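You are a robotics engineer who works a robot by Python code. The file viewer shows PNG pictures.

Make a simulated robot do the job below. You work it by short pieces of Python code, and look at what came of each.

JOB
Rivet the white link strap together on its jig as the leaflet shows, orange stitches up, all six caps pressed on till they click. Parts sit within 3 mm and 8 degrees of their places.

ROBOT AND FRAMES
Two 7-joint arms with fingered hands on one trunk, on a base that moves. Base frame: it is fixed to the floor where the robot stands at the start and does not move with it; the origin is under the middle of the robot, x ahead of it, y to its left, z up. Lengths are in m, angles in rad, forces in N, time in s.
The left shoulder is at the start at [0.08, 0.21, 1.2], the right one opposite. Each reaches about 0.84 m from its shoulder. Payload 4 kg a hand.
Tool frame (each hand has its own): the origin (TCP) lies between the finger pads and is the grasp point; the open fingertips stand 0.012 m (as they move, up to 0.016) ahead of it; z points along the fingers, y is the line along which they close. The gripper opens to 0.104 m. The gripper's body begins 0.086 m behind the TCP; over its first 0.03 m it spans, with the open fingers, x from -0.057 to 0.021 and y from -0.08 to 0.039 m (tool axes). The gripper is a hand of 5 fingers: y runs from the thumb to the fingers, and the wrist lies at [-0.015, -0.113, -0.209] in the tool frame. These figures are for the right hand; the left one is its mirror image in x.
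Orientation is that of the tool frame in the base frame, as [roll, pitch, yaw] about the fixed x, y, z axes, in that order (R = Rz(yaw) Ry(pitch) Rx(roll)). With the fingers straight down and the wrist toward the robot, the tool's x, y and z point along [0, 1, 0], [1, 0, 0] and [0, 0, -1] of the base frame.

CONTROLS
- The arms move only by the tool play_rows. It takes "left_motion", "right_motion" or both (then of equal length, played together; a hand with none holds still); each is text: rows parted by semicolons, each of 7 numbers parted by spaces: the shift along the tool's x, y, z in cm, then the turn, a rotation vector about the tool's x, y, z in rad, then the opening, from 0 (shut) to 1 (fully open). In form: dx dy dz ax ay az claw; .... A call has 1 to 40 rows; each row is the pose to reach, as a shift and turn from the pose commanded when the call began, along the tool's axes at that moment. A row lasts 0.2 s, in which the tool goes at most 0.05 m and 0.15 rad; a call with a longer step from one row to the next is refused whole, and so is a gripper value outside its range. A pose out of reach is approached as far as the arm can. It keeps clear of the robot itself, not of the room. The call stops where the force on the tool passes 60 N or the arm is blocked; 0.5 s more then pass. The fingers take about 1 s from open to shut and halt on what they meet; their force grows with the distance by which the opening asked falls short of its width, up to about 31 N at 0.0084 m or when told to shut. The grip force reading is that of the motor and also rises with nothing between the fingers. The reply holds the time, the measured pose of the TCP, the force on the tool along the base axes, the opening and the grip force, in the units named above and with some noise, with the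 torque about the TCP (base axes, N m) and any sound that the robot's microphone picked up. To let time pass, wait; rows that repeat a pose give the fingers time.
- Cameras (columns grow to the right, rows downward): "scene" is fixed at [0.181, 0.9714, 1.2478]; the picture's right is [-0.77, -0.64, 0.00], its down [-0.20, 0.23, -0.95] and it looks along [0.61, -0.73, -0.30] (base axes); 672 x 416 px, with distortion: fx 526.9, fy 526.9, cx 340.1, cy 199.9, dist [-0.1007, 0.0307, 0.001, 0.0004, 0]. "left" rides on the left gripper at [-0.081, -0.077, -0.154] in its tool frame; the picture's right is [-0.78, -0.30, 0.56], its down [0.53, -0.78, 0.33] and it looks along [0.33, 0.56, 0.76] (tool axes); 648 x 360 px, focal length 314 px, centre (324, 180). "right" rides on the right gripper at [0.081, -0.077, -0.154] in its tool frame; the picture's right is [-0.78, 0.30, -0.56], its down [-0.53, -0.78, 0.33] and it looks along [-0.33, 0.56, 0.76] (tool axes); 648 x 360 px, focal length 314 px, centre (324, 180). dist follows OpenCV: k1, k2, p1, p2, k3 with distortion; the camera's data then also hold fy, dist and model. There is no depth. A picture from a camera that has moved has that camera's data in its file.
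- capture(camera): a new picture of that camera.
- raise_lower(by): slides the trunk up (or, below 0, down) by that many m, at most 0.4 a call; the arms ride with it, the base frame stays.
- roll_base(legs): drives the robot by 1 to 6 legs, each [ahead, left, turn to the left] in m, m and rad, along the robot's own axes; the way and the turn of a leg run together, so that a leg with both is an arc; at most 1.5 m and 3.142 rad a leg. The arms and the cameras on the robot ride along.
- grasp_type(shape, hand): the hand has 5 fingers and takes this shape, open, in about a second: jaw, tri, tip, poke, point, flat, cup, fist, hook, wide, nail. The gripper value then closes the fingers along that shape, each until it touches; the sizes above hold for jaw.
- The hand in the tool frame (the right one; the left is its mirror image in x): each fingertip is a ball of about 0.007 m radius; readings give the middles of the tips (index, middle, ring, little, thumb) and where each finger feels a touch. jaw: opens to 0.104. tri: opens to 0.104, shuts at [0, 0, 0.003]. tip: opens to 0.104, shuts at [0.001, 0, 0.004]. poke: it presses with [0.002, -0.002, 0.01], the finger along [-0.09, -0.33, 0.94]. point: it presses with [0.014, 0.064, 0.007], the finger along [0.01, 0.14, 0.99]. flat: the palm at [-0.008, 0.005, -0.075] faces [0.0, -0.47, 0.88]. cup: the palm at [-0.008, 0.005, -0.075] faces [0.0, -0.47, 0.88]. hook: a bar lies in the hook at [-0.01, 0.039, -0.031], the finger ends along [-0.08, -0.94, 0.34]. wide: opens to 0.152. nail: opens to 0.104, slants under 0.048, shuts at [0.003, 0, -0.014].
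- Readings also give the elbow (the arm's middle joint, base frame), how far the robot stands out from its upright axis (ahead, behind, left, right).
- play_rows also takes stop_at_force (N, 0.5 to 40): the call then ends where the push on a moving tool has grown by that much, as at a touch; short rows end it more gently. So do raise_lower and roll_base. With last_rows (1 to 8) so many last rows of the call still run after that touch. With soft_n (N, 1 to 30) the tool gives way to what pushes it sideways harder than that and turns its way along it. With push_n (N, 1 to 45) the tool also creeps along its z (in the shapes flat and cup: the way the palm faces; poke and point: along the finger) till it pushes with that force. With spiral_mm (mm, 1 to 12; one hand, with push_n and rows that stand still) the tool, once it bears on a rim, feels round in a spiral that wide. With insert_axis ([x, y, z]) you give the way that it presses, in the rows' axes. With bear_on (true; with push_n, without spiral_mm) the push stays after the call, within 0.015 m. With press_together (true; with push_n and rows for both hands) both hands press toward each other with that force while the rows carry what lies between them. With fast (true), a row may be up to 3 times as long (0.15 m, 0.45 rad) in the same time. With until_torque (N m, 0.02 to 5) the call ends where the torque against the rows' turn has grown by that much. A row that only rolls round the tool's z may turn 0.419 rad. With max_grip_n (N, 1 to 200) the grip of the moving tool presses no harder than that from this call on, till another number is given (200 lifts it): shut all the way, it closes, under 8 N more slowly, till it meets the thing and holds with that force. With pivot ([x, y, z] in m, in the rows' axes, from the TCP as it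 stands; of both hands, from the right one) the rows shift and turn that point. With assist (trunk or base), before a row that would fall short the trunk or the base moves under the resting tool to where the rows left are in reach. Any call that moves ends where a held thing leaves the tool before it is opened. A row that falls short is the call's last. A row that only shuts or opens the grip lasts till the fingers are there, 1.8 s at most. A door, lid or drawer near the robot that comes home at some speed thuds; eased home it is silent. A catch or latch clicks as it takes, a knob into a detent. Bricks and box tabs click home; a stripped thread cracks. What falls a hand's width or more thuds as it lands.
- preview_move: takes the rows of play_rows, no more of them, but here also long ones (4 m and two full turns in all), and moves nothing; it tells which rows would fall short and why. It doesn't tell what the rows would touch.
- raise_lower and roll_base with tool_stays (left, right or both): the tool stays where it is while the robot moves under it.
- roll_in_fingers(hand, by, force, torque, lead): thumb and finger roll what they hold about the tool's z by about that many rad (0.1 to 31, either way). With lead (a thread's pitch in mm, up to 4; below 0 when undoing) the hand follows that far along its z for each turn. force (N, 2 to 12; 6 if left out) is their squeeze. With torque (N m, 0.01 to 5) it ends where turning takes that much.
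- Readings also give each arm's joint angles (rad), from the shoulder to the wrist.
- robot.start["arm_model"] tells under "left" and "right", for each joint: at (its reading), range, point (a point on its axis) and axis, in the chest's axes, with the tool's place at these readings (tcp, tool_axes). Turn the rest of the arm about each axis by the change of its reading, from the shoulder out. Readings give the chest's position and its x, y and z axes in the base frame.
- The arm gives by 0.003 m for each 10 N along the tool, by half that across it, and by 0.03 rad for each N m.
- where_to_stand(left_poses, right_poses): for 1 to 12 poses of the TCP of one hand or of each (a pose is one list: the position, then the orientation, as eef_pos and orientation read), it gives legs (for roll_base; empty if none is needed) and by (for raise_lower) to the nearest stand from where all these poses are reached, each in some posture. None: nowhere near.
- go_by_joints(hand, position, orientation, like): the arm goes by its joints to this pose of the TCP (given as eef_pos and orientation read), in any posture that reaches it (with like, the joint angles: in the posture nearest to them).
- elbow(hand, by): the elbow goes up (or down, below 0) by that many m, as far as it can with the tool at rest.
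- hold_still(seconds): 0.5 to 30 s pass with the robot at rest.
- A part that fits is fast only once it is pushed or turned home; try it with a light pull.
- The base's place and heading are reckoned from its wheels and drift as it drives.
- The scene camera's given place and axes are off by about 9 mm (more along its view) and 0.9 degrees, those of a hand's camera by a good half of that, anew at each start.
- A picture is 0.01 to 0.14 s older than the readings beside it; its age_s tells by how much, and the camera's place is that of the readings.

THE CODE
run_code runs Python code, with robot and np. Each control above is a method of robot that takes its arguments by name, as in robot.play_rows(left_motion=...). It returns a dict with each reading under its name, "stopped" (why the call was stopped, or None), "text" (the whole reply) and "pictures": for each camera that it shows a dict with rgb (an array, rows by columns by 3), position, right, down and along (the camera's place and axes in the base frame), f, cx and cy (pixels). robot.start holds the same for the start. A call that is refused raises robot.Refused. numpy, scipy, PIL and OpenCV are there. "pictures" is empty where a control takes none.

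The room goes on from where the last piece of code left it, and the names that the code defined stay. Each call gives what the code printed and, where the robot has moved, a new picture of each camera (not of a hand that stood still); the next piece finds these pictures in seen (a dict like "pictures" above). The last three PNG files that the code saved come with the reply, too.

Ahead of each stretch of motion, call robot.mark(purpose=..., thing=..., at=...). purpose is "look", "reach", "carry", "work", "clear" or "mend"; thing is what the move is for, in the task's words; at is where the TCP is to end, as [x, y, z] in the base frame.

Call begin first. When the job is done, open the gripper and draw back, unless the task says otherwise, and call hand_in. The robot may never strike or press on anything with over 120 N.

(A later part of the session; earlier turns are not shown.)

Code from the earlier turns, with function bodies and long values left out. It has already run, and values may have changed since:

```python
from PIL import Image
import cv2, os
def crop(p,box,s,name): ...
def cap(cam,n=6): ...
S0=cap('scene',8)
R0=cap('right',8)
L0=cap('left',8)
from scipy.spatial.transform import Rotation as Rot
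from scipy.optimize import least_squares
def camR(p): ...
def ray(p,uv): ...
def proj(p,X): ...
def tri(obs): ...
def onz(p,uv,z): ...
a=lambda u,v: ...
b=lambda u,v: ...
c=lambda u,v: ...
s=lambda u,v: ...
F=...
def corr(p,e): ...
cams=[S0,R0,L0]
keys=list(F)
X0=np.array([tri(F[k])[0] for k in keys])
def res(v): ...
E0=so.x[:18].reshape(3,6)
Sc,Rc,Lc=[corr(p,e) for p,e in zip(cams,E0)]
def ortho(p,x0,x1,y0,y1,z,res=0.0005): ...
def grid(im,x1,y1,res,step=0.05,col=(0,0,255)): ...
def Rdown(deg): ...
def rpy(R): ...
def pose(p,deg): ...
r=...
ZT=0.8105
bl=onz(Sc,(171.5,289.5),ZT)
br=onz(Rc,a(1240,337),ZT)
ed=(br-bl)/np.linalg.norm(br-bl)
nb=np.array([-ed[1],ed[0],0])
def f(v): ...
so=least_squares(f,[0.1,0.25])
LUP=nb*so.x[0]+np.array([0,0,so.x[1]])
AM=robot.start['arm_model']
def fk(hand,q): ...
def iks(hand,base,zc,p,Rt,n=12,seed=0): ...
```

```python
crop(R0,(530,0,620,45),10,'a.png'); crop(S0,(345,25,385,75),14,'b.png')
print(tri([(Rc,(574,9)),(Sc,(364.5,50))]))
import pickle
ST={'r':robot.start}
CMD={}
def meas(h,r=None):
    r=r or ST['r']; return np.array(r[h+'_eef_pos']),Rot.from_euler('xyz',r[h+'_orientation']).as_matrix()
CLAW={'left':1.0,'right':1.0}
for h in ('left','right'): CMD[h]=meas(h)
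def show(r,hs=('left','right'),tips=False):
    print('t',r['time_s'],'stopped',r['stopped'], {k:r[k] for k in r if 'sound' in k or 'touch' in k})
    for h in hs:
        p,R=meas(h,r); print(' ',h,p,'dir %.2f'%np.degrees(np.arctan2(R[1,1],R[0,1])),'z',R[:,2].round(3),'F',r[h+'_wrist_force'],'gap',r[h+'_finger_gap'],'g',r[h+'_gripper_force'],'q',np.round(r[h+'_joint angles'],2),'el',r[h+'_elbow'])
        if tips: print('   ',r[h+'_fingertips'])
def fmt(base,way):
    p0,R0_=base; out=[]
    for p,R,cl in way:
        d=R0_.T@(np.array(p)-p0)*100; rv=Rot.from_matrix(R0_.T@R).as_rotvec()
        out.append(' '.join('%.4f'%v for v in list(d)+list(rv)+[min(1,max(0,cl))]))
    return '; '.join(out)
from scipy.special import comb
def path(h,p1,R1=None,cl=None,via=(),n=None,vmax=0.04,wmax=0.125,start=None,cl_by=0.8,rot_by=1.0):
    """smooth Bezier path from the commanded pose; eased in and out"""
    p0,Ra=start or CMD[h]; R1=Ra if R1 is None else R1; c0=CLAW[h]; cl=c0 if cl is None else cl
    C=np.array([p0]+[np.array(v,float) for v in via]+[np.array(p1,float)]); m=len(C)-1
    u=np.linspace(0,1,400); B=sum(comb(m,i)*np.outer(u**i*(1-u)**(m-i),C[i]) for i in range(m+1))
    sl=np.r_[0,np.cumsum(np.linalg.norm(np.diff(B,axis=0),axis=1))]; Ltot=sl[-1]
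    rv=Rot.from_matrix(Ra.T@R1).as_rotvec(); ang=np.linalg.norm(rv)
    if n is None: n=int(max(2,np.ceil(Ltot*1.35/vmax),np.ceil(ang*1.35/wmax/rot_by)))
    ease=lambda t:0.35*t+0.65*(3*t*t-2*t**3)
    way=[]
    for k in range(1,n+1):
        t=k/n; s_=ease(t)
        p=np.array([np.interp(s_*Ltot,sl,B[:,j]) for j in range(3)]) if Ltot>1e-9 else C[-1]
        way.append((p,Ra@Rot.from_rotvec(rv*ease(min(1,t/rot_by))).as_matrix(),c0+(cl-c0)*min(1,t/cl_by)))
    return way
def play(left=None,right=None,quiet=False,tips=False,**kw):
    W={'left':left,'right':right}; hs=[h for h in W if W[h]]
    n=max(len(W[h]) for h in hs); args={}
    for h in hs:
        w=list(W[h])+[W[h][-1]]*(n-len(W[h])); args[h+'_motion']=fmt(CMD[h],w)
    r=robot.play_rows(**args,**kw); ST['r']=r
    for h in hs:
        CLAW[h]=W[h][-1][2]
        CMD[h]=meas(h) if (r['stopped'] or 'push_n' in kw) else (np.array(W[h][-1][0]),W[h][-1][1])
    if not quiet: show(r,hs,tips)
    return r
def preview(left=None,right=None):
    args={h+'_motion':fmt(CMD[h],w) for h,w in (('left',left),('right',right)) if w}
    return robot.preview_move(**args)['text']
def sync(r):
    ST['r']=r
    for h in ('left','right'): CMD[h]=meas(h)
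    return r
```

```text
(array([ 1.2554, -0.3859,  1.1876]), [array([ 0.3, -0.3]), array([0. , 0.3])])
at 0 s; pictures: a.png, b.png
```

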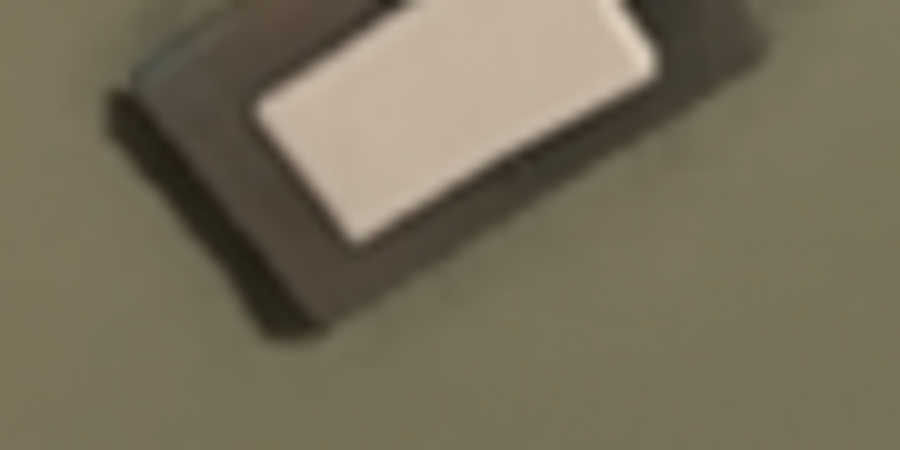

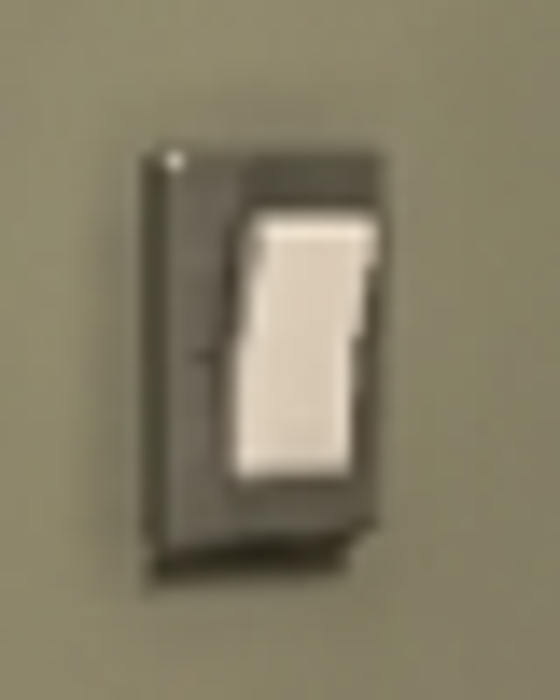

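```python
def rot(ax,t):
    K=np.array([[0,-ax[2],ax[1]],[ax[2],0,-ax[0]],[-ax[1],ax[0],0]]); return np.eye(3)+np.sin(t)*K+(1-np.cos(t))*K@K
def sp1(ax,u,v):
    u=u-ax*(ax@u); v=v-ax*(ax@v); return np.arctan2(ax@np.cross(u,v),u@v)
def dav(R,a1,a2,a3):
    A=a1@a3;B=a1@np.cross(a2,a3); cc=np.clip(a1@R@a3/np.hypot(A,B),-1,1); out=[]
    for sg in (1,-1):
        t2=np.arctan2(B,A)+sg*np.arccos(cc); R2=rot(a2,t2); t1=sp1(a1,R2@a3,R@a3)
        t3=sp1(a3,a2,(rot(a1,t1)@R2).T@R@a2); out.append(np.array([t1,t2,t3]))
    return out
wrap=lambda x:(x+np.pi)%(2*np.pi)-np.pi
def aik(hand,base,zc,p,Rt,ns=24):
    m=AM[hand]; ax=np.array(m['axis']); ax/=np.linalg.norm(ax,axis=1)[:,None]; pt=np.array(m['point']); at=np.array(m['at']); lo,hi=np.array(m['range']).T
    Rb=rot(np.array([0,0,1.]),base[2]); o=np.array([base[0],base[1],zc]); pc=Rb.T@(np.array(p)-o); Rd=Rb.T@Rt@np.array(m['tool_axes'])
    S,E,W=pt[1],pt[3],pt[5]; Wn=pc+Rd@(W-np.array(m['tcp'])); D=np.linalg.norm(Wn-S); l=np.linalg.norm(E-S)
    if D>2*l-0.002: return [],D
    q4=2*np.arccos(D/(2*l)); R4=rot(ax[3],q4-at[3]); W1=E+R4@(W-E)
    u=(W1-S)/np.linalg.norm(W1-S); v=(Wn-S)/D; cr=np.cross(u,v); Ra=rot(cr/np.linalg.norm(cr),np.arctan2(np.linalg.norm(cr),u@v)); out=[]
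    for ph in np.linspace(-np.pi,np.pi,ns,endpoint=False):
        Rs=rot(v,ph)@Ra; best=[]
        for R_,idx in ((Rs,slice(0,3)),((Rs@R4).T@Rd,slice(4,7))):
            c_=[wrap(t+at[idx]) for t in dav(R_,*ax[idx])]
            c_=[q for q in c_ if (q[1]<0 if idx.start==4 else True)] or c_
            best.append(max(c_,key=lambda q:np.min(np.minimum(q-lo[idx],hi[idx]-q))))
        q=np.r_[best[0],q4,best[1]]; out.append((np.min(np.minimum(q-lo,hi-q)),q,Rb@(S+Rs@(E-S))+o))
    return out,D
def margin(hand,base,zc,p,d):
    o,D=aik(hand,base,zc,p,Rdown(d)); sg=1 if hand=='left' else -1
    Rb=rot(np.array([0,0,1.]),base[2])
    o=[t for t in o if sg*(Rb.T@(t[2]-[base[0],base[1],0]))[1]>0.2 and t[2][2]>0.9]
    return max([t[0] for t in o]) if o else -9
TG=[('left','D',(0.94,0.61,0.825),10),('left','B',(0.624,0.34,0.825),-20),('left','C',(0.652,0.43,0.825),-10),('left','A',(0.682,0.274,0.825),-20),('right','A',(0.682,0.274,0.825),20),('right','E',(0.839,-0.163,0.825),0),
('left','j1',(0.74,0.345,0.85),4),('left','j3',(0.749,0.225,0.85),4),('right','j4',(0.753,0.165,0.85),4),('right','j6',(0.761,0.045,0.85),4),
('left','l1',(0.644,0.246,0.81),-3),('right','l2',(0.915,0,0.81),54),('right','l3',(0.71,-0.157,0.81),29),('right','l4',(0.92,-0.095,0.81),-66),('right','l4',(0.92,-0.095,0.81),114),('right','l5',(0.92,-0.18,0.81),75),
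('left','T1',(0.91,0.335,0.81),-65),('right','T1',(0.91,0.335,0.81),115),('left','T2',(0.87,0.455,0.81),5),('left','capL3',(0.92,0.52,0.81),0),('right','capR1',(0.672,0.056,0.81),15),('right','capR2',(0.674,-0.088,0.81),0)]
print(' '*22,' '.join('%6s'%(t[0][0]+t[1]) for t in TG))
for bx,by in ((0.24,0.15),(0.28,0.15),(0.28,0.1)):
  for zc in (1.12,1.2,1.27):
    print(bx,by,zc,' '*6,' '.join('%6.2f'%margin(h,(bx,by,0.06),zc,p,d) for h,_,p,d in TG))
for zc in (1.12,1.16,1.2):
  for hd in (40,50,60): print(zc,hd,margin('right',(0.30,-0.10,np.radians(hd)),zc,(1.153,-0.158,0.825),30))
```

```text
lD     lB     lC     lA     rA     rE    lj1    lj3    rj4    rj6    ll1    rl2    rl3    rl4    rl4    rl5    lT1    rT1    lT2 lcapL3 rcapR1 rcapR2
0.24 0.15 1.12          0.48   0.23   0.37   0.44   0.67   0.75   0.57   0.58   0.61   0.60   0.34   0.86   0.43   0.54  -9.00  -9.00   0.42  -9.00   0.95   0.87   0.34   0.30
0.24 0.15 1.2          0.16   0.38   0.50   0.56   0.70   0.81   0.67   0.73   0.72   0.70   0.49   0.69   0.45   0.68  -9.00  -9.00  -9.00  -9.00   1.07   0.70   0.49   0.46
0.24 0.15 1.27         -9.00   0.56   0.67   0.73   0.81   0.96   0.81   0.74   0.76   0.81   0.67   0.37   0.58   0.36  -9.00  -9.00  -9.00  -9.00   0.98   0.40   0.67   0.64
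0.28 0.15 1.12          0.83   0.10   0.24   0.30   0.60   0.62   0.42   0.54   0.54   0.45   0.22   0.96   0.32   0.52  -9.00   0.27   0.82  -9.00   0.91   0.98   0.21   0.18
0.28 0.15 1.2          0.67   0.27   0.39   0.43   0.65   0.70   0.53   0.65   0.66   0.56   0.38   0.98   0.61   0.61  -9.00  -9.00   0.64  -9.00   0.95   0.98   0.38   0.34
0.28 0.15 1.27          0.38   0.46   0.57   0.61   0.74   0.88   0.64   0.71   0.69   0.70   0.58   0.77   0.76   0.67  -9.00  -9.00   0.29  -9.00   1.06   0.77   0.57   0.54
0.28 0.1 1.12          0.62   0.15   0.33   0.29   0.60   0.70   0.43   0.50   0.52   0.52   0.16   0.96   0.38   0.52  -9.00   0.55   0.74  -9.00   0.85   0.96   0.28   0.16
0.28 0.1 1.2          0.40   0.31   0.47   0.43   0.69   0.75   0.54   0.60   0.62   0.62   0.33   1.00   0.58   0.56  -9.00   0.25   0.54  -9.00   0.91   0.85   0.44   0.33
0.28 0.1 1.27         -9.00   0.49   0.64   0.60   0.74   0.89   0.58   0.74   0.65   0.74   0.53   0.79   0.76   0.68  -9.00  -9.00  -9.00  -9.00   1.08   0.60   0.63   0.53
1.12 40 0.5712061103523111
1.12 50 0.7140361757640167
1.12 60 0.7598335780168233
1.16 40 0.4832933936885544
1.16 50 0.6424173516154612
1.16 60 0.6918795865824249
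1.2 40 0.3325037036038617
1.2 50 0.5315621431367773
1.2 60 0.5885546708613055
at 0 s; pictures: none, as the robot has not moved
```

```python
LOG=[]  # (name, cam, picture, reading)
def leg(to):
    x,y,h=ST['r']['robot x, y, heading']; th=wrap(to[2]-h); D=np.array([to[0]-x,to[1]-y])
    c_,s_=np.cos(-h-th/2),np.sin(-h-th/2); v=np.array([c_*D[0]-s_*D[1],s_*D[0]+c_*D[1]])*(1 if abs(th)<1e-6 else (th/2)/np.sin(th/2))
    return [float(v[0]),float(v[1]),float(th)]
robot.mark(purpose='reach',thing='rivet post (far right)',at=[1.153,-0.158,0.825])
r=sync(robot.grasp_type(shape='tip',hand='right')); show(r,['right'],True)
lg=leg((0.295,-0.10,np.radians(50))); print(lg)
r=sync(robot.roll_base(legs=[lg])); print(r['text'])
```

```text
t 0.9 stopped None {}
  right [ 0.4928 -0.0014  1.1246] dir 0.01 z [-0.003 -0.002 -1.   ] F [-0.5, -1.0, 0.1] gap 0.1032 g 0.0 q [ 0.11  1.46 -0.93  1.65  0.76 -2.02  1.08] el [0.3721, -0.258, 1.1534]
    [[0.0009, 0.0586, 0.003], [-0.0093, -0.0046, -0.0417], [-0.0244, -0.0078, -0.0507], [-0.0361, -0.0088, -0.0561], [-0.0003, -0.0591, 0.002]]
[0.2306739253307655, -0.22348886805403456, 0.873664625997165]
time_s: 3.7
left_eef_pos: [0.2074, 0.4812, 1.1242]
left_orientation: [-3.139, 0.005, 2.445]
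left_wrist_force: [-0.1, -0.3, -0.5]
left_wrist_torque: [-0.01, -0.01, -0.03]
left_finger_gap: 0.1037
left_gripper_force: 0.0
left_shape: jaw
left_fingertips: [[-0.0061, 0.0579, 0.0029], [0.0109, 0.0586, 0.0039], [0.0285, 0.0603, 0.0002], [0.0433, 0.057, -0.0186], [-0.0007, -0.059, 0.0021]]
left_joint angles: [1.299, 1.162, -0.468, 1.792, 1.136, -2.016, -0.021]
left_elbow: [0.0297, 0.3083, 1.0658]
right_eef_pos: [0.6147, 0.2716, 1.1248]
right_orientation: [-3.141, 0.002, 2.443]
right_wrist_force: [-1.2, -0.2, 0.1]
right_wrist_torque: [-0.01, -0.02, 0.0]
right_finger_gap: 0.104
right_gripper_force: 0.0
right_shape: tip
right_fingertips: [[-0.0008, 0.0581, 0.0017], [-0.0089, -0.0039, -0.0472], [-0.0251, -0.0076, -0.0544], [-0.0366, -0.0086, -0.0624], [0.0002, -0.0601, 0.0018]]
right_joint angles: [0.108, 1.457, -0.932, 1.648, 0.759, -2.018, 1.082]
right_elbow: [0.7367, 0.0133, 1.1534]
trunk travel left (down, up): [-0.575, 0.265]
robot x, y, heading: [0.2953, -0.1067, 0.875]
stands out: [0.56, 0.27, 0.54, 0.323]
chest position: [0.2976, -0.1019, 1.2003]
chest axes: [[0.6431, 0.7657, -0.0017], [-0.7657, 0.6431, -0.0017], [-0.0003, 0.0024, 1.0]]
at 4 s; pictures: scene, right, left
```

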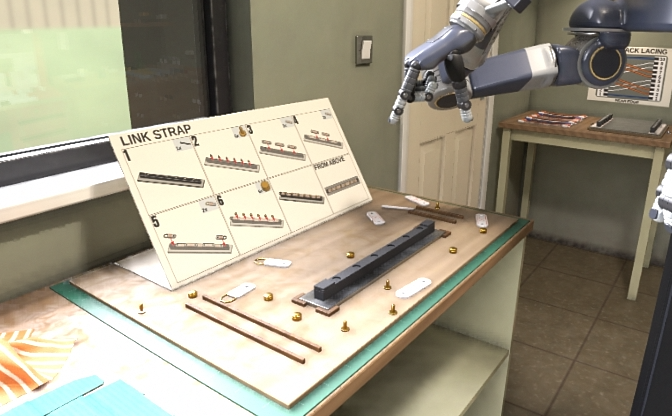

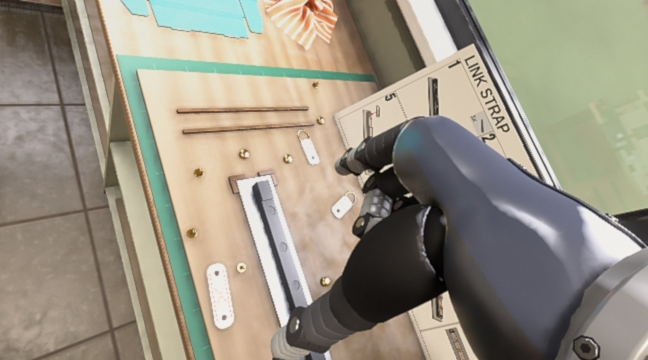

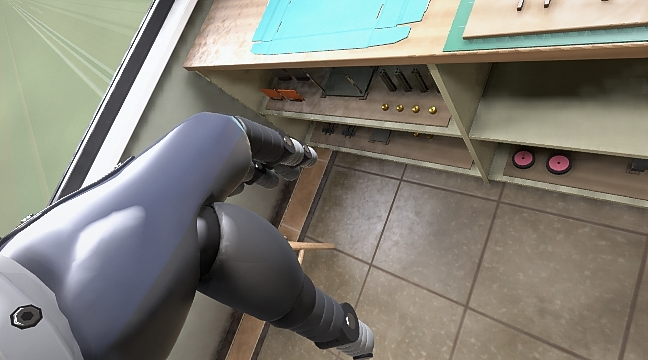

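```python
def snap(cam,name,n=6):
    p=cap(cam,n); p['name']=name; p['cam']=cam; p['r']={k:v for k,v in ST['r'].items() if k not in('pictures','text','arm_model')}
    PIC[name]=p; return p
PIC={}
R1=snap('right','R1',8); S1=snap('scene','S1',6)
crop(R1,(170,60,400,340),4,'a.png')
def stretch(p,box,s,name,lo=170,hi=255):
    im=np.clip((np.asarray(p['rgb'],np.float32)-lo)/(hi-lo)*255,0,255); return crop(im,box,s,name)
stretch(R1,(280,115,380,230),9,'b.png',150,255)
r=robot.capture(camera='right'); print({k:v for k,v in r['pictures']['right'].items() if k!='rgb'}, r.keys())
print([robot.capture(camera='right')['pictures']['right']['position'] for i in range(4)])
```

```text
{'position': array([0.5042, 0.2655, 1.2791]), 'right': array([ 0.7835, -0.271 ,  0.5591]), 'down': array([-0.0879, -0.9392, -0.3319]), 'along': array([ 0.6151,  0.2109, -0.7597]), 'f': 314.2, 'cx': 324.0, 'cy': 180.0, 'age_s': 0.119} dict_keys(['stopped', 'text', 'taken', 'pictures'])
[array([0.5042, 0.2655, 1.2791]), array([0.5042, 0.2655, 1.2791]), array([0.5042, 0.2655, 1.2791]), array([0.5042, 0.2655, 1.2791])]
at 4 s; pictures: a.png, b.png
```

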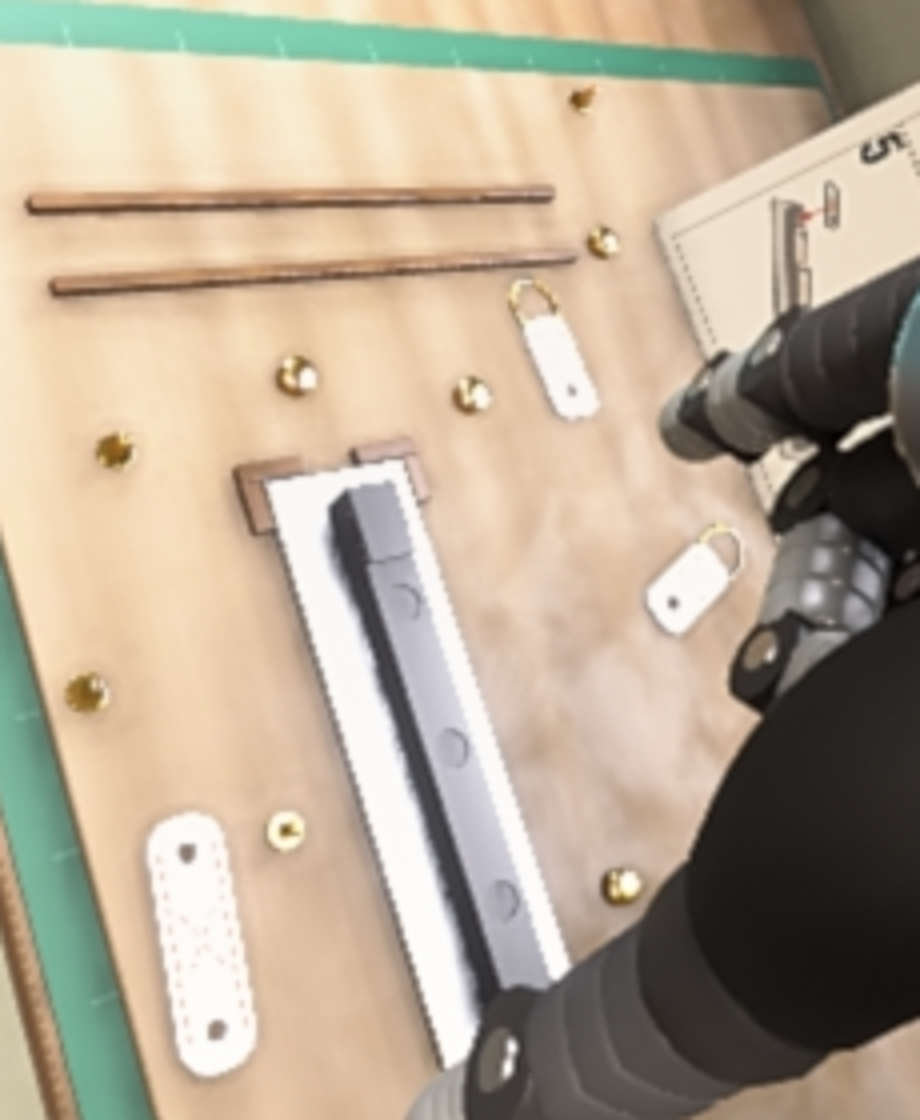

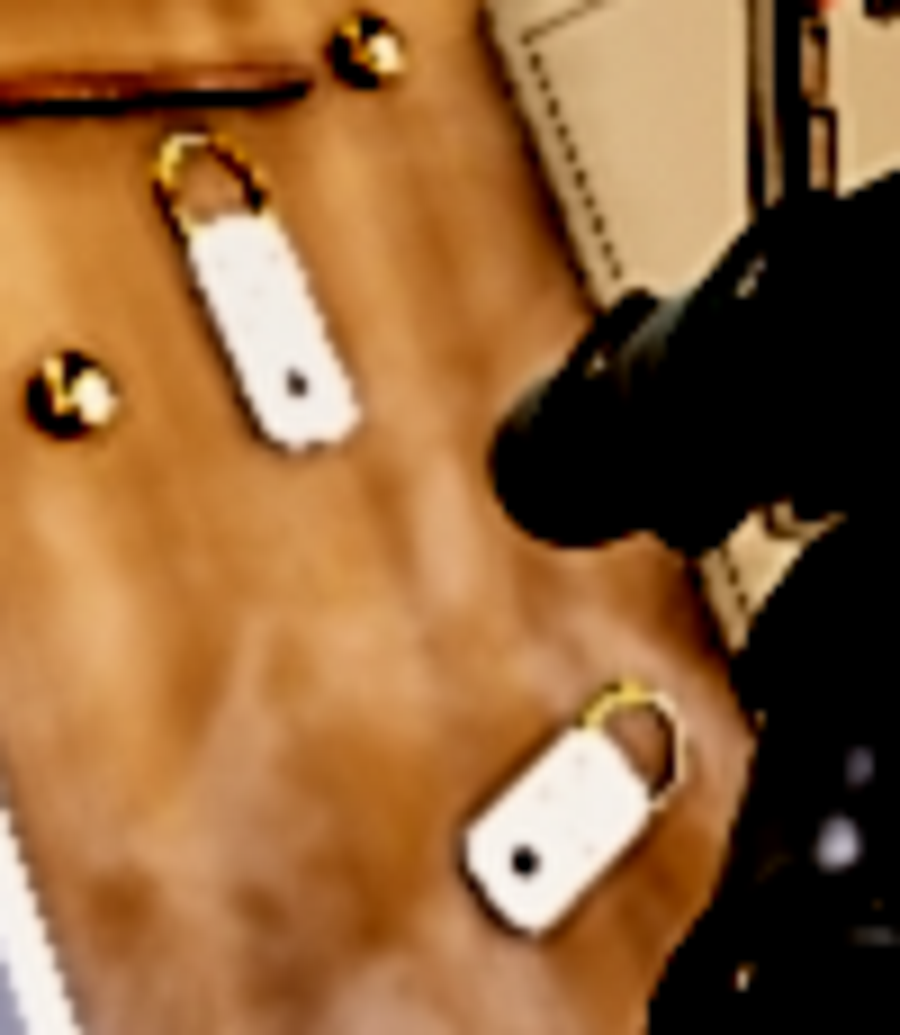

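```python
w=path('right',[0.97,-0.18,0.96],Rdown(30),0.28,via=[[0.74,-0.10,1.08]])
print(len(w),preview(right=w))
r=play(right=w,tips=True)
R2=snap('right','R2'); crop(R2,(0,0,648,360),2.2,'a.png')
```

```text
21 every row is in reach
right fingertips at the last pose, as now bent (base frame): [[1.022, -0.152, 0.958], [0.973, -0.191, 1.007], [0.979, -0.206, 1.015], [0.983, -0.216, 1.022], [0.92, -0.211, 0.958]]
t 8.9 stopped None {}
  right [ 0.9718 -0.1794  0.9604] dir 30.38 z [-0.001  0.002 -1.   ] F [0.3, -0.5, 0.0] gap 0.0293 g 0.0 q [ 1.63  0.84 -0.8   1.65  0.84 -1.54 -0.19] el [0.659, -0.3343, 0.9904]
    [[0.0004, 0.0212, 0.0043], [-0.0089, -0.0039, -0.0472], [-0.0243, -0.007, -0.0557], [-0.0366, -0.0086, -0.0624], [0.0003, -0.022, 0.003]]
at 9 s; pictures: scene, right, a.png
```

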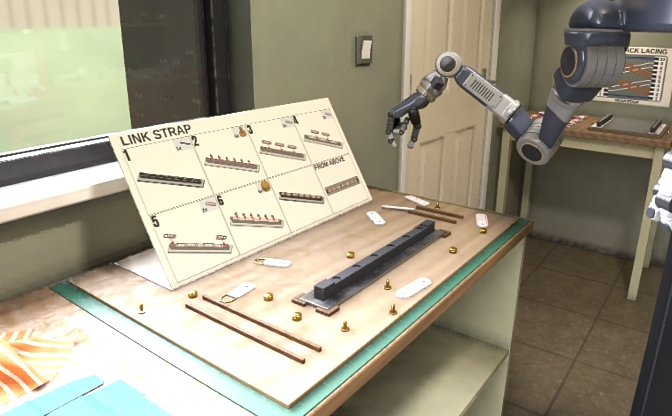

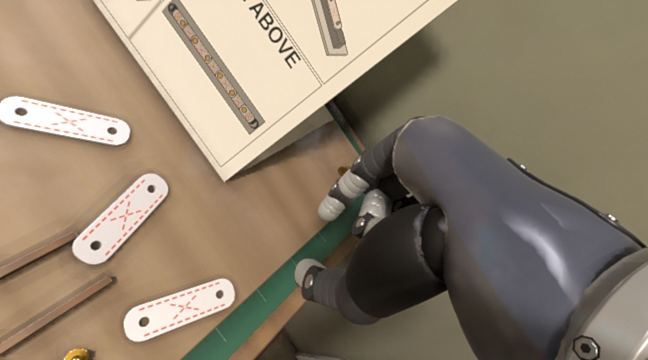

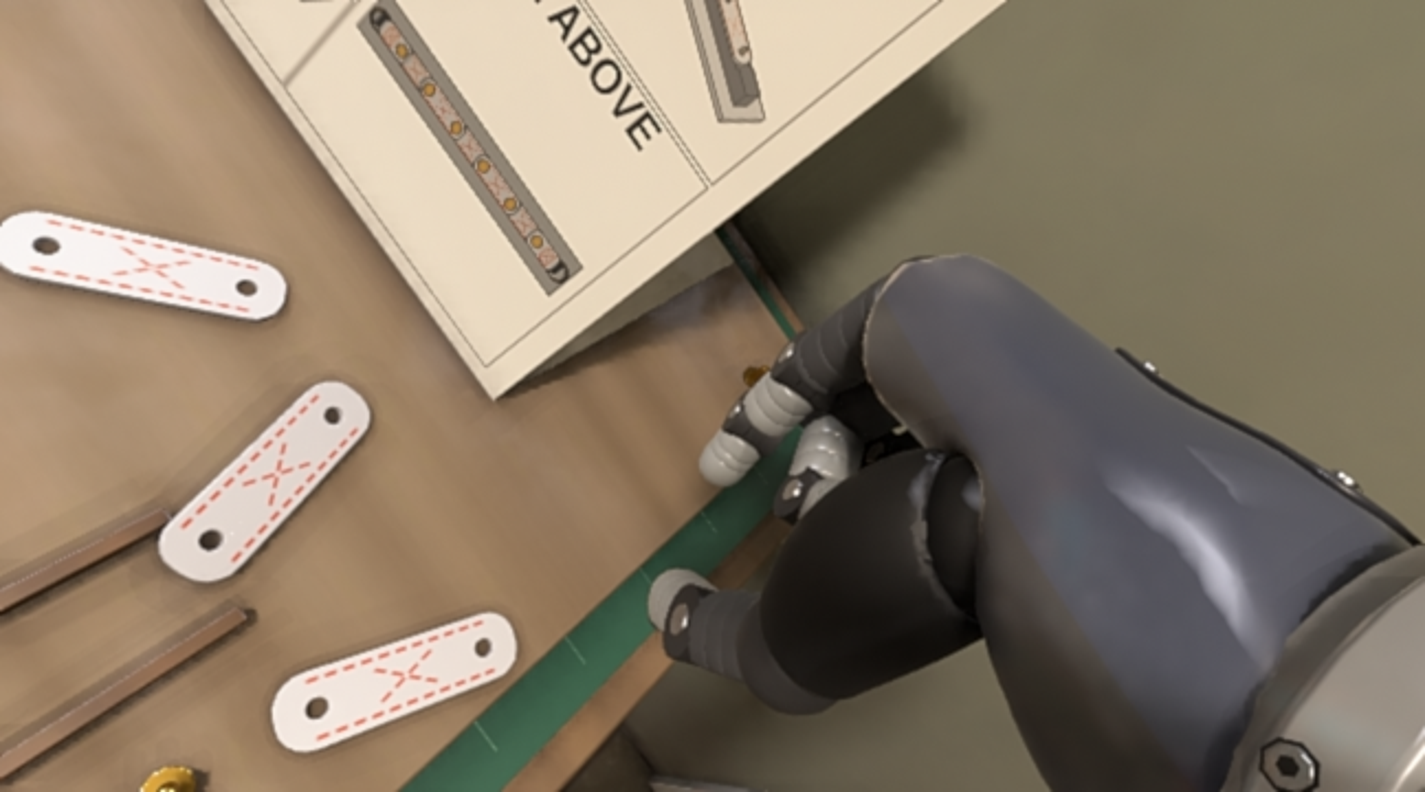

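```python
crop(R2,(150,0,290,140),7,'a.png'); crop(R2,(325,155,365,190),16,'b.png')
for nm,p,cam in (('S0',S0,'scene'),('R0',R0,'right'),('L0',L0,'left')):
    p['name']=nm;p['cam']=cam;p['r']={k:v for k,v in robot.start.items() if k not in('pictures','text','arm_model')};PIC[nm]=p
for nm in ('R0','R1','R2','L0'):
    p=PIC[nm]; P_,R_=meas(p['cam'],p['r']); print(nm,R_.T@(p['position']-P_),(R_.T@camR(p)).T.ravel())
def hole(p,uv,rad=6):
    """sub-pixel middle of a dark hole in a white link"""
    g=np.asarray(p['rgb'],float)[...,2]; u,v=uv
    for it in range(3):
        x0,y0=int(round(u)),int(round(v)); ys,xs=np.mgrid[max(0,y0-rad):min(g.shape[0],y0+rad+1),max(0,x0-rad):min(g.shape[1],x0+rad+1)]
        sub=g[ys,xs]; m=np.hypot(xs-u,ys-v)<=rad; hi=np.percentile(sub[m],75); lo=sub[m].min()
        w=np.clip((hi-sub)/(hi-lo)*1.5-0.3,0,1)*m; u,v=(w*xs).sum()/w.sum(),(w*ys).sum()/w.sum()
    return np.array([u,v])
d=lambda u,v:(170+u/4-.5,60+v/4-.5)
e=lambda u,v:(u/2.2-.5,v/2.2-.5)
OBS=[]
for k,o in F.items():
    for p,uv in o:
        if k[0]=='l' and p is R0: uv=hole(p,uv,4)
        if k[0]=='l' and p is L0: uv=hole(p,uv,4)
        OBS.append((p['name'],k,np.array(uv),0.3 if (k[0]=='l' and p is not S0) else 0.8))
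for k,uv in (('l1h1',d(187,852)),('l1h2',d(217,1029)),('T1h',d(672,602)),('T2h',d(571,390))): OBS.append(('R1',k,hole(R1,uv,4 if k[0]=='l' else 3),0.3))
for k,uv in (('capL1',d(296,375)),('capL2',d(472,394)),('capL3',d(603,242)),('capM',d(622,885)),('postA',d(286,831)),('postB',d(87,693)),('postC',d(114,451)),('postD',d(581,100)),('j1',d(405,601)),('j2',d(454,748))): OBS.append(('R1',k,np.array(uv),0.8))
for k,uv in (('T1h',b(670,117)),('T2h',b(490,301))): OBS.append(('L0',k,hole(L0,uv,3),0.3))
for k,uv in (('l2h1',e(46,245)),('l2h2',e(246,288)),('l4h1',e(210,540)),('l4h2',e(332,415)),('l5h1',e(316,708)),('l5h2',e(483,648))): OBS.append(('R2',k,hole(R2,uv,9 if k[-1]=='1' else 7),0.3))
OBS+=[('R0','l4h1',hole(R0,a(1199,458),3),0.5),('R0','l4h2',hole(R0,a(1191,371),3),0.6),('R0','leafR',np.array(a(1240,337)),0.7),('R2','leafR',np.array(e(496,401)),0.7),('R0','postF',np.array((345+413/14-.5,40+450/14-.5)),0.6),('R2','postF',np.array(e(755,376)),1.5),('L0','leafL',np.array(b(305,318)),0.8),('R1','leafL',np.array(d(656,222)),0.8)]
STAND={'S0':0,'R0':0,'L0':0,'R1':1,'R2':1}
ZG={'link':lambda k:k[0]=='l' and k[1] in '1235','tab':lambda k:k[0]=='T','cap':lambda k:k.startswith('cap'),'post':lambda k:k.startswith('post'),'jig':lambda k:k[0]=='j'}
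def BA(ref=1,verbose=True):
    global EC,LM,SO,PE
    keys=sorted({o[1] for o in OBS}); pics=sorted({o[0] for o in OBS}); stands=sorted({STAND[n] for n in pics if PIC[n]['cam']!='scene'}-{ref})
    X0=[]
    for k in keys:
        ob=[(PIC[o[0]],o[2]) for o in OBS if o[1]==k]; X0.append(onz(*ob[-1],0.837 if k[0]=='j' else 0.813))
    ci={'scene':0,'right':1,'left':2}; nP=len(pics); nS=len(stands)
    grp=[[i for i,k in enumerate(keys) if g(k)] for g in ZG.values()]
    byp={n:[o for o in OBS if o[0]==n] for n in pics}
    def unpack(v): return v[:18].reshape(3,6),v[18:18+6*nP].reshape(-1,6),v[18+6*nP:18+6*nP+3*nS].reshape(-1,3),v[18+6*nP+3*nS:].reshape(-1,3)
    def camof(n,E,Pe,Sd):
        p=PIC[n]; q=corr(p,E[ci[p['cam']]]+(Pe[pics.index(n)] if p['cam']!='scene' else 0))
        if p['cam']!='scene' and STAND[n]!=ref:
            sd=Sd[stands.index(STAND[n])]; Rz=rot(np.array([0,0,1.]),sd[2]); c0=np.array([0.3,0,0])
            q['position']=Rz@(q['position']-c0)+c0+[sd[0],sd[1],0]
            for kk in ('right','down','along'): q[kk]=Rz@q[kk]
        return q
    def res(v,rep=False):
        E,Pe,Sd,X=unpack(v); r=[]
        for n in pics:
            q=camof(n,E,Pe,Sd); o=byp[n]; er=proj(q,X[[keys.index(t[1]) for t in o]])-np.array([t[2] for t in o])
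            r+=list((er/np.array([t[3] for t in o])[:,None]).ravel())
            if rep:
                bad=[(t[1],e_.round(1).tolist()) for t,e_ in zip(o,er) if np.abs(e_).max()>2.5*t[3]]
                if bad: print(n,bad)
        r+=list(E[0,:3]/0.007)+list(E[0,3:]/0.01)
        for i in (1,2): r+=list(E[i,:3]/0.003)+list(E[i,3:]/0.006)
        r+=list((Pe[:,:3]/0.0004).ravel())+list((Pe[:,3:]/0.001).ravel())+list((Sd/[0.006,0.006,0.008]).ravel())
        for g in grp:
            if g: r+=list((X[g,2]-X[g,2].mean())/0.0003)
        r+=list((X[:,2]-0.82)/0.1)
        return np.array(r)
    so=least_squares(res,np.r_[np.zeros(18+6*nP+3*nS),np.ravel(X0)],x_scale=0.001,loss='soft_l1',f_scale=2)
    E,Pe,Sd,X=unpack(so.x); EC={k:E[i] for k,i in ci.items()}; LM=dict(zip(keys,X)); SO=dict(zip(stands,Sd)); PE={n:camof(n,E,Pe,Sd) for n in pics}
    sig=np.sqrt(np.diag(np.linalg.pinv(so.jac.T@so.jac))); sE,_,_,sX=unpack(sig)
    res(so.x,True); print('cost',so.cost,len(so.fun)-len(so.x)); print(E*1000,'\n',sE[1:]*1000,SO)
    if verbose:
        for k,x,s_ in zip(keys,X,sX): print(k,x,(s_*1000).round(1))
BA()
```

```text
R0 [ 0.0798 -0.0756 -0.1552] [-0.7768  0.2959 -0.5558 -0.5341 -0.7772  0.3325 -0.3336  0.5552  0.7619]
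R1 [ 0.0804 -0.0758 -0.1544] [-0.7754  0.2961 -0.5577 -0.5361 -0.7755  0.3334 -0.3339  0.5575  0.76  ]
R2 [ 0.08   -0.0772 -0.1532] [-0.776   0.2972 -0.5564 -0.5347 -0.7777  0.3305 -0.3345  0.554   0.7624]
L0 [-0.0828 -0.0749 -0.1542] [-0.7755 -0.2947  0.5582  0.5342 -0.7776  0.3318  0.3363  0.5555  0.7604]
cost 14.533717804844624 114
[[-10.4719  -7.9484   3.3948  -6.926  -15.0716  -1.7797]
 [ -0.3638   0.0336  -0.5648   0.0563   6.1816  12.4662]
 [ -0.102    1.7465   0.8197 -10.5867   2.9005  -5.0015]] 
 [[2.4923 2.4464 2.3033 3.1424 3.7392 3.3476]
 [2.5092 2.5882 2.3436 5.4321 3.7796 4.346 ]] {0: array([ 0.0017, -0.001 ,  0.0068])}
T1h [0.8977 0.3304 0.8121] [4.  2.8 4.2]
T2h [0.8752 0.4442 0.812 ] [3.9 3.  4.2]
capL1 [0.7324 0.4581 0.8147] [3.1 2.8 2.9]
capL2 [0.8162 0.4444 0.8147] [3.3 2.9 2.9]
capL3 [0.9229 0.5261 0.8147] [3.8 3.2 2.9]
capM [0.8214 0.216  0.8146] [3.  2.6 2.9]
capR1 [0.6741 0.0586 0.8147] [2.7 2.6 2.9]
capR2 [ 0.6761 -0.0843  0.8147] [2.8 2.8 2.9]
j1 [0.7425 0.3488 0.8377] [3.  2.7 2.9]
j2 [0.7469 0.289  0.8377] [2.8 2.6 2.9]
j6 [0.7636 0.0487 0.8377] [2.9 2.6 2.9]
l1h1 [0.6478 0.2789 0.8127] [2.6 2.4 2.7]
l1h2 [0.6451 0.2188 0.8128] [2.5 2.4 2.7]
l2h1 [0.8942 0.02   0.8128] [2.6 2.4 2.7]
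l2h2 [ 0.9429 -0.0152  0.8129] [2.6 2.4 2.7]
l3h1 [ 0.6986 -0.127   0.8128] [2.6 2.3 2.7]
l3h2 [ 0.728  -0.1794  0.8128] [2.6 2.4 2.7]
l4h1 [ 0.8881 -0.1011  0.8172] [2.5 2.3 3.2]
l4h2 [ 0.9436 -0.0775  0.8161] [2.6 2.4 3.5]
l5h1 [ 0.8883 -0.1707  0.8128] [2.4 2.3 2.7]
l5h2 [ 0.9456 -0.189   0.8128] [2.6 2.3 2.7]
leafL [0.9679 0.5404 0.8092] [9.5 5.1 8.3]
leafR [ 1.0099 -0.0997  0.8083] [3.2 2.5 4.2]
postA [0.6846 0.2768 0.8112] [2.7 2.5 2.9]
postB [0.6259 0.3421 0.8112] [2.7 2.6 2.9]
postC [0.6532 0.432  0.8112] [2.9 2.7 2.9]
postD [0.9412 0.6156 0.8112] [4.1 3.4 2.9]
postF [ 1.1583 -0.1559  0.8112] [4.  3.1 2.9]
at 9 s; pictures: a.png, b.png
```

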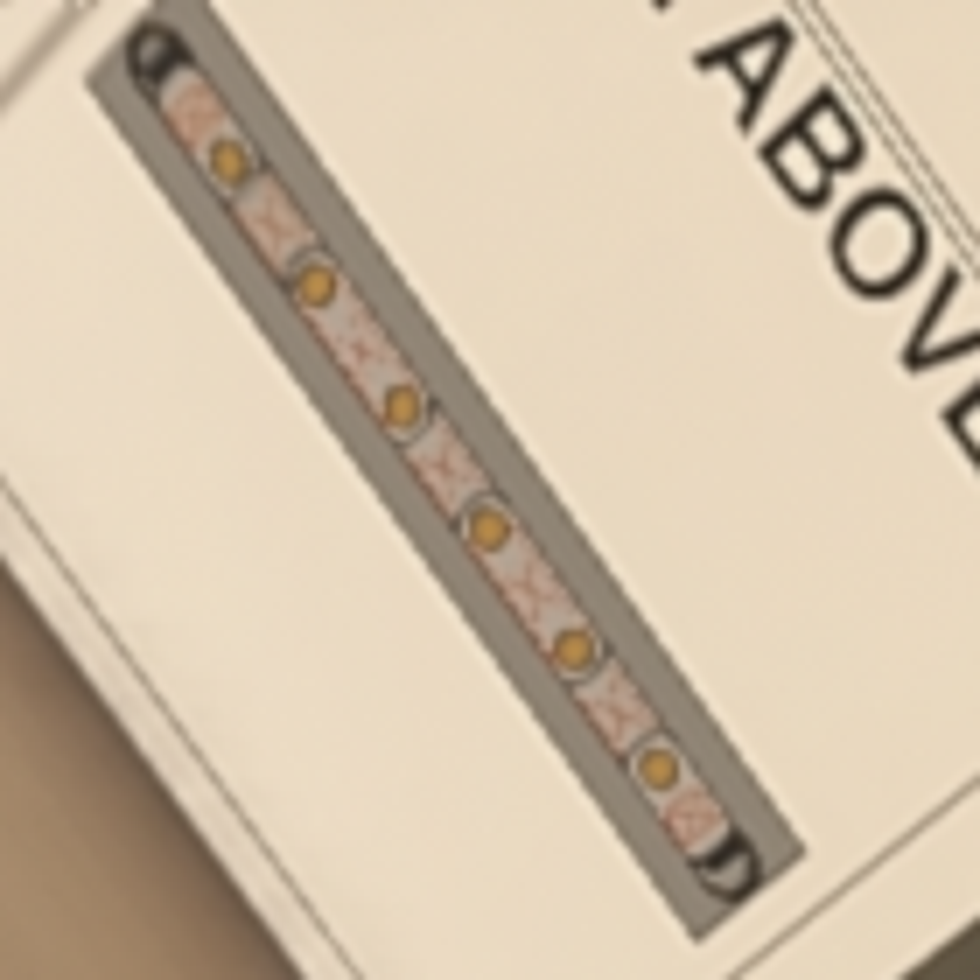

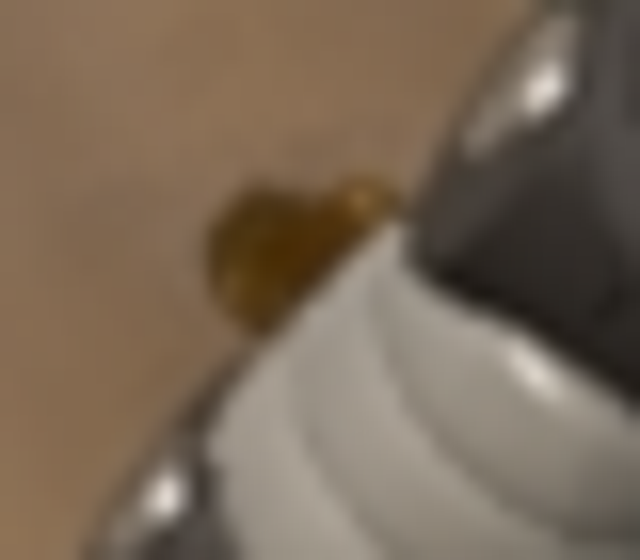

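```python
MOUNT={}
for h,sg in (('right',1),('left',-1)):
    al=np.array([-0.3338*sg,0.5555,0.7615]); al/=np.linalg.norm(al); ri=np.array([-0.776,0.2962*sg,-0.5568*sg]); ri-=al*(al@ri); ri/=np.linalg.norm(ri)
    MOUNT[h]=(np.array([0.081*sg,-0.077,-0.154]),np.c_[ri,np.cross(al,ri),al])
def tcp_of(p):
    t,Rm=MOUNT[p['cam']]; U,_,Vt=np.linalg.svd(camR(p)); R=U@Vt@Rm.T; return np.array(p['position'])-R@t,R
def toolcam(h,e=None):
    t,Rm=MOUNT[h]; q=dict(position=t,right=Rm[:,0],down=Rm[:,1],along=Rm[:,2],f=314.2,cx=324.,cy=180.); return corr(q,EC[h] if e is None else e)
def view(p,box,s,name,circles=(),polys=(),lo=0,hi=255,gamma=1.0):
    im=np.clip((np.asarray(p['rgb'],np.float32)-lo)/(hi-lo),0,1)**gamma*255
    box=[int(round(v)) for v in box]
    im=np.array(Image.fromarray(im.astype(np.uint8)).crop(box).resize((int((box[2]-box[0])*s),int((box[3]-box[1])*s)),Image.BICUBIC))
    T=lambda uv:((np.atleast_2d(uv)+0.5-box[:2])*s-0.5)
    for uv,rad,col in circles: cv2.circle(im,tuple(int(v*16) for v in T(uv)[0]),int(rad*s*16),col,1,cv2.LINE_AA,4)
    for pts,col in polys: cv2.polylines(im,[(T(pts)*16).astype(np.int32)],False,col,1,cv2.LINE_AA,4)
    st=10 if s>=5 else 20
    for x in range((box[0]//st+1)*st,box[2],st): cc=int(T((x,0))[0,0]); cv2.line(im,(cc,0),(cc,8),(0,0,255),1); cv2.putText(im,str(x),(cc-12,20),0,0.4,(0,0,255),1)
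    for y in range((box[1]//st+1)*st,box[3],st): rr=int(T((0,y))[0,1]); cv2.line(im,(0,rr),(8,rr),(0,0,255),1); cv2.putText(im,str(y),(10,rr+4),0,0.4,(0,0,255),1)
    Image.fromarray(im).save(name); return im
def tipcirc(p,e=None,col=(0,255,0)):
    q=toolcam(p['cam'],e); T=np.array(p['r'][p['cam']+'_fingertips'])[[0,4]]
    return [(proj(q,t)[0],0.007*314.2/((t-q['position'])@q['along']),col) for t in T]
view(R2,(280,180,370,300),9,'a.png',tipcirc(R2)+tipcirc(R2,np.zeros(6),(255,0,0)))
print(tcp_of(R2)[0],tcp_of(R1)[0],tcp_of(R0)[0],tcp_of(L0)[0])
```

```text
[ 0.9719 -0.1806  0.9595] [0.6162 0.2724 1.1255] [ 0.4945 -0.0024  1.1252] [0.3935 0.4442 1.1237]
at 9 s; pictures: a.png
```

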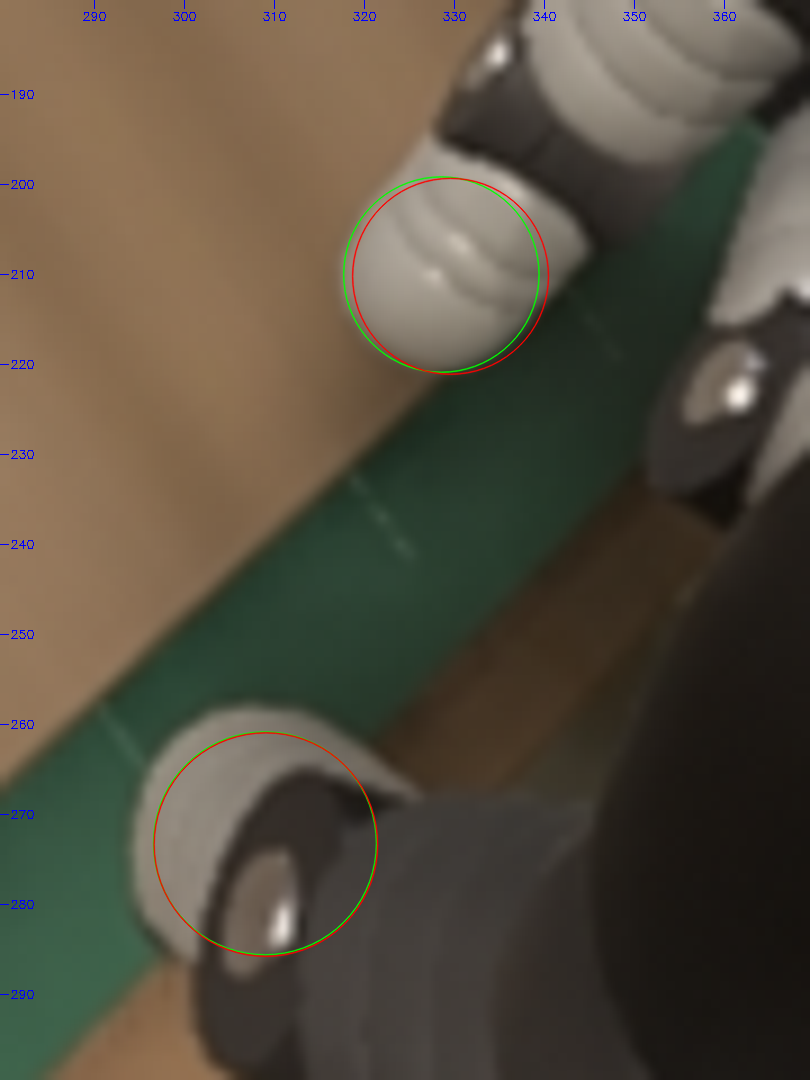

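```python
w=path('right',[1.155,-0.157,0.862],Rdown(32),0.28,via=[[1.11,-0.175,0.925]],vmax=0.035)
print(len(w),preview(right=w))
r=play(right=w,tips=True)
R3=snap('right','R3'); STAND['R3']=1; print(tcp_of(R3)[0]); 
def cc(p): return corr(p,EC[p['cam']])
uv=proj(cc(R3),LM['postF'])[0]; print(uv)
view(R3,(uv[0]-40,uv[1]-50,uv[0]+70,uv[1]+40),11,'a.png',tipcirc(R3)+[(uv,1,(255,0,0))],gamma=0.7)
```

```text
9 every row is in reach
right fingertips at the last pose, as now bent (base frame): [[1.175, -0.147, 0.858], [1.158, -0.168, 0.909], [1.164, -0.183, 0.918], [1.169, -0.193, 0.924], [1.138, -0.169, 0.86]]
t 11.2 stopped None {}
  right [ 1.1571 -0.1578  0.8606] dir 32.21 z [-0.001  0.006 -1.   ] F [0.0, -0.5, -0.5] gap 0.0293 g 0.1 q [ 1.12  1.16 -0.67  0.47  0.98 -0.99 -0.64] el [0.7681, -0.2552, 1.0643]
    [[0.0004, 0.0212, 0.0043], [-0.0089, -0.0039, -0.0472], [-0.0243, -0.007, -0.0557], [-0.0366, -0.0086, -0.0624], [0.0003, -0.022, 0.003]]
[ 1.1561 -0.1576  0.8612]
[285.788  248.7323]
at 11 s; pictures: scene, right, a.png
```

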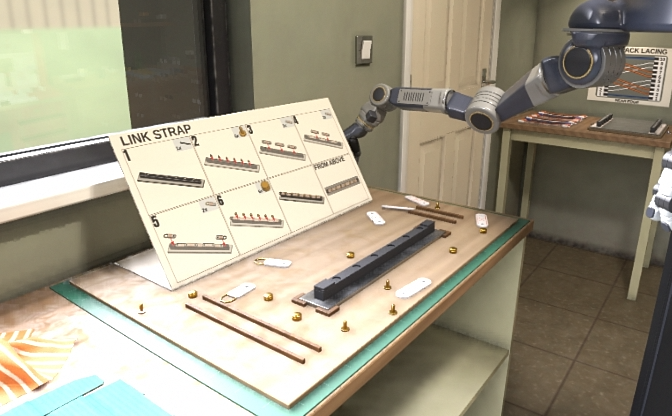

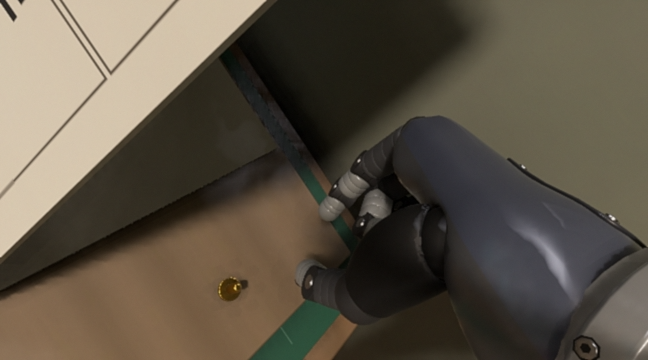

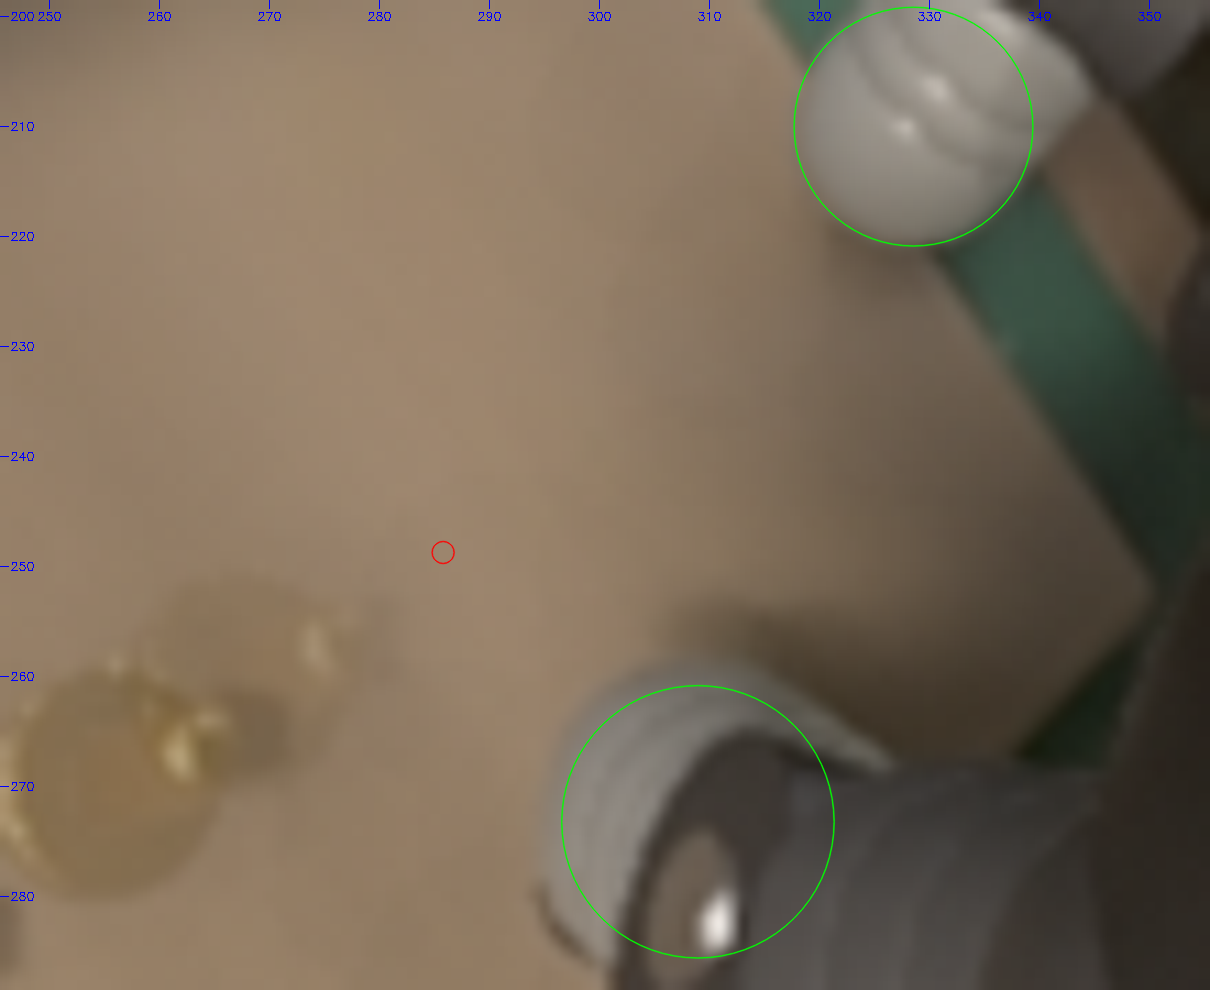

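```python
print(ST['r']['text'])
ims=[]
for i in range(4):
    r=robot.capture(camera='right'); p=r['pictures']['right']; print(p['position'],p['age_s'],r['text']); ims.append(np.asarray(p['rgb'])[200:360,150:370])
Image.fromarray(np.vstack([np.hstack(ims[:2]),np.hstack(ims[2:])])).resize((1320,960),Image.BICUBIC).save('a.png')
crop(R3,(0,0,648,360),2.2,'b.png')
```

```text
time_s: 11.2
left_eef_pos: [0.2109, 0.4802, 1.1251]
left_orientation: [-3.14, 0.0, 2.443]
left_wrist_force: [-0.5, -0.2, 0.5]
left_wrist_torque: [0.0, 0.03, 0.01]
left_finger_gap: 0.1037
left_gripper_force: 0.0
left_shape: jaw
left_fingertips: [[-0.0061, 0.0579, 0.0029], [0.0109, 0.0586, 0.0039], [0.0285, 0.0603, 0.0002], [0.0433, 0.057, -0.0186], [-0.0007, -0.059, 0.0021]]
left_joint angles: [1.299, 1.164, -0.469, 1.791, 1.138, -2.012, -0.019]
left_elbow: [0.0305, 0.3088, 1.0653]
right_eef_pos: [1.1571, -0.1578, 0.8606]
right_orientation: [3.139, -0.006, 2.133]
right_wrist_force: [0.0, -0.5, -0.5]
right_wrist_torque: [0.0, -0.01, 0.0]
right_finger_gap: 0.0293
right_gripper_force: 0.1
right_shape: tip
right_fingertips: [[0.0004, 0.0212, 0.0043], [-0.0089, -0.0039, -0.0472], [-0.0243, -0.007, -0.0557], [-0.0366, -0.0086, -0.0624], [0.0003, -0.022, 0.003]]
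right_joint angles: [1.119, 1.159, -0.667, 0.469, 0.977, -0.993, -0.641]
right_elbow: [0.7681, -0.2552, 1.0643]
right joints allow a turn about the tool's z of: [1.571, -0.175]
trunk travel left (down, up): [-0.575, 0.265]
robot x, y, heading: [0.2954, -0.1067, 0.875]
stands out: [0.559, 0.27, 0.538, 0.759]
chest position: [0.3003, -0.1036, 1.1997]
chest axes: [[0.6432, 0.7657, -0.0022], [-0.7657, 0.6433, 0.0004], [0.0017, 0.0014, 1.0]]
[ 1.0475 -0.1308  1.0151] 0.114 taken
[ 1.0475 -0.1308  1.0151] 0.114 taken
[ 1.0475 -0.1308  1.0151] 0.114 taken
[ 1.0475 -0.1308  1.0151] 0.114 taken
at 11 s; pictures: a.png, b.png
```

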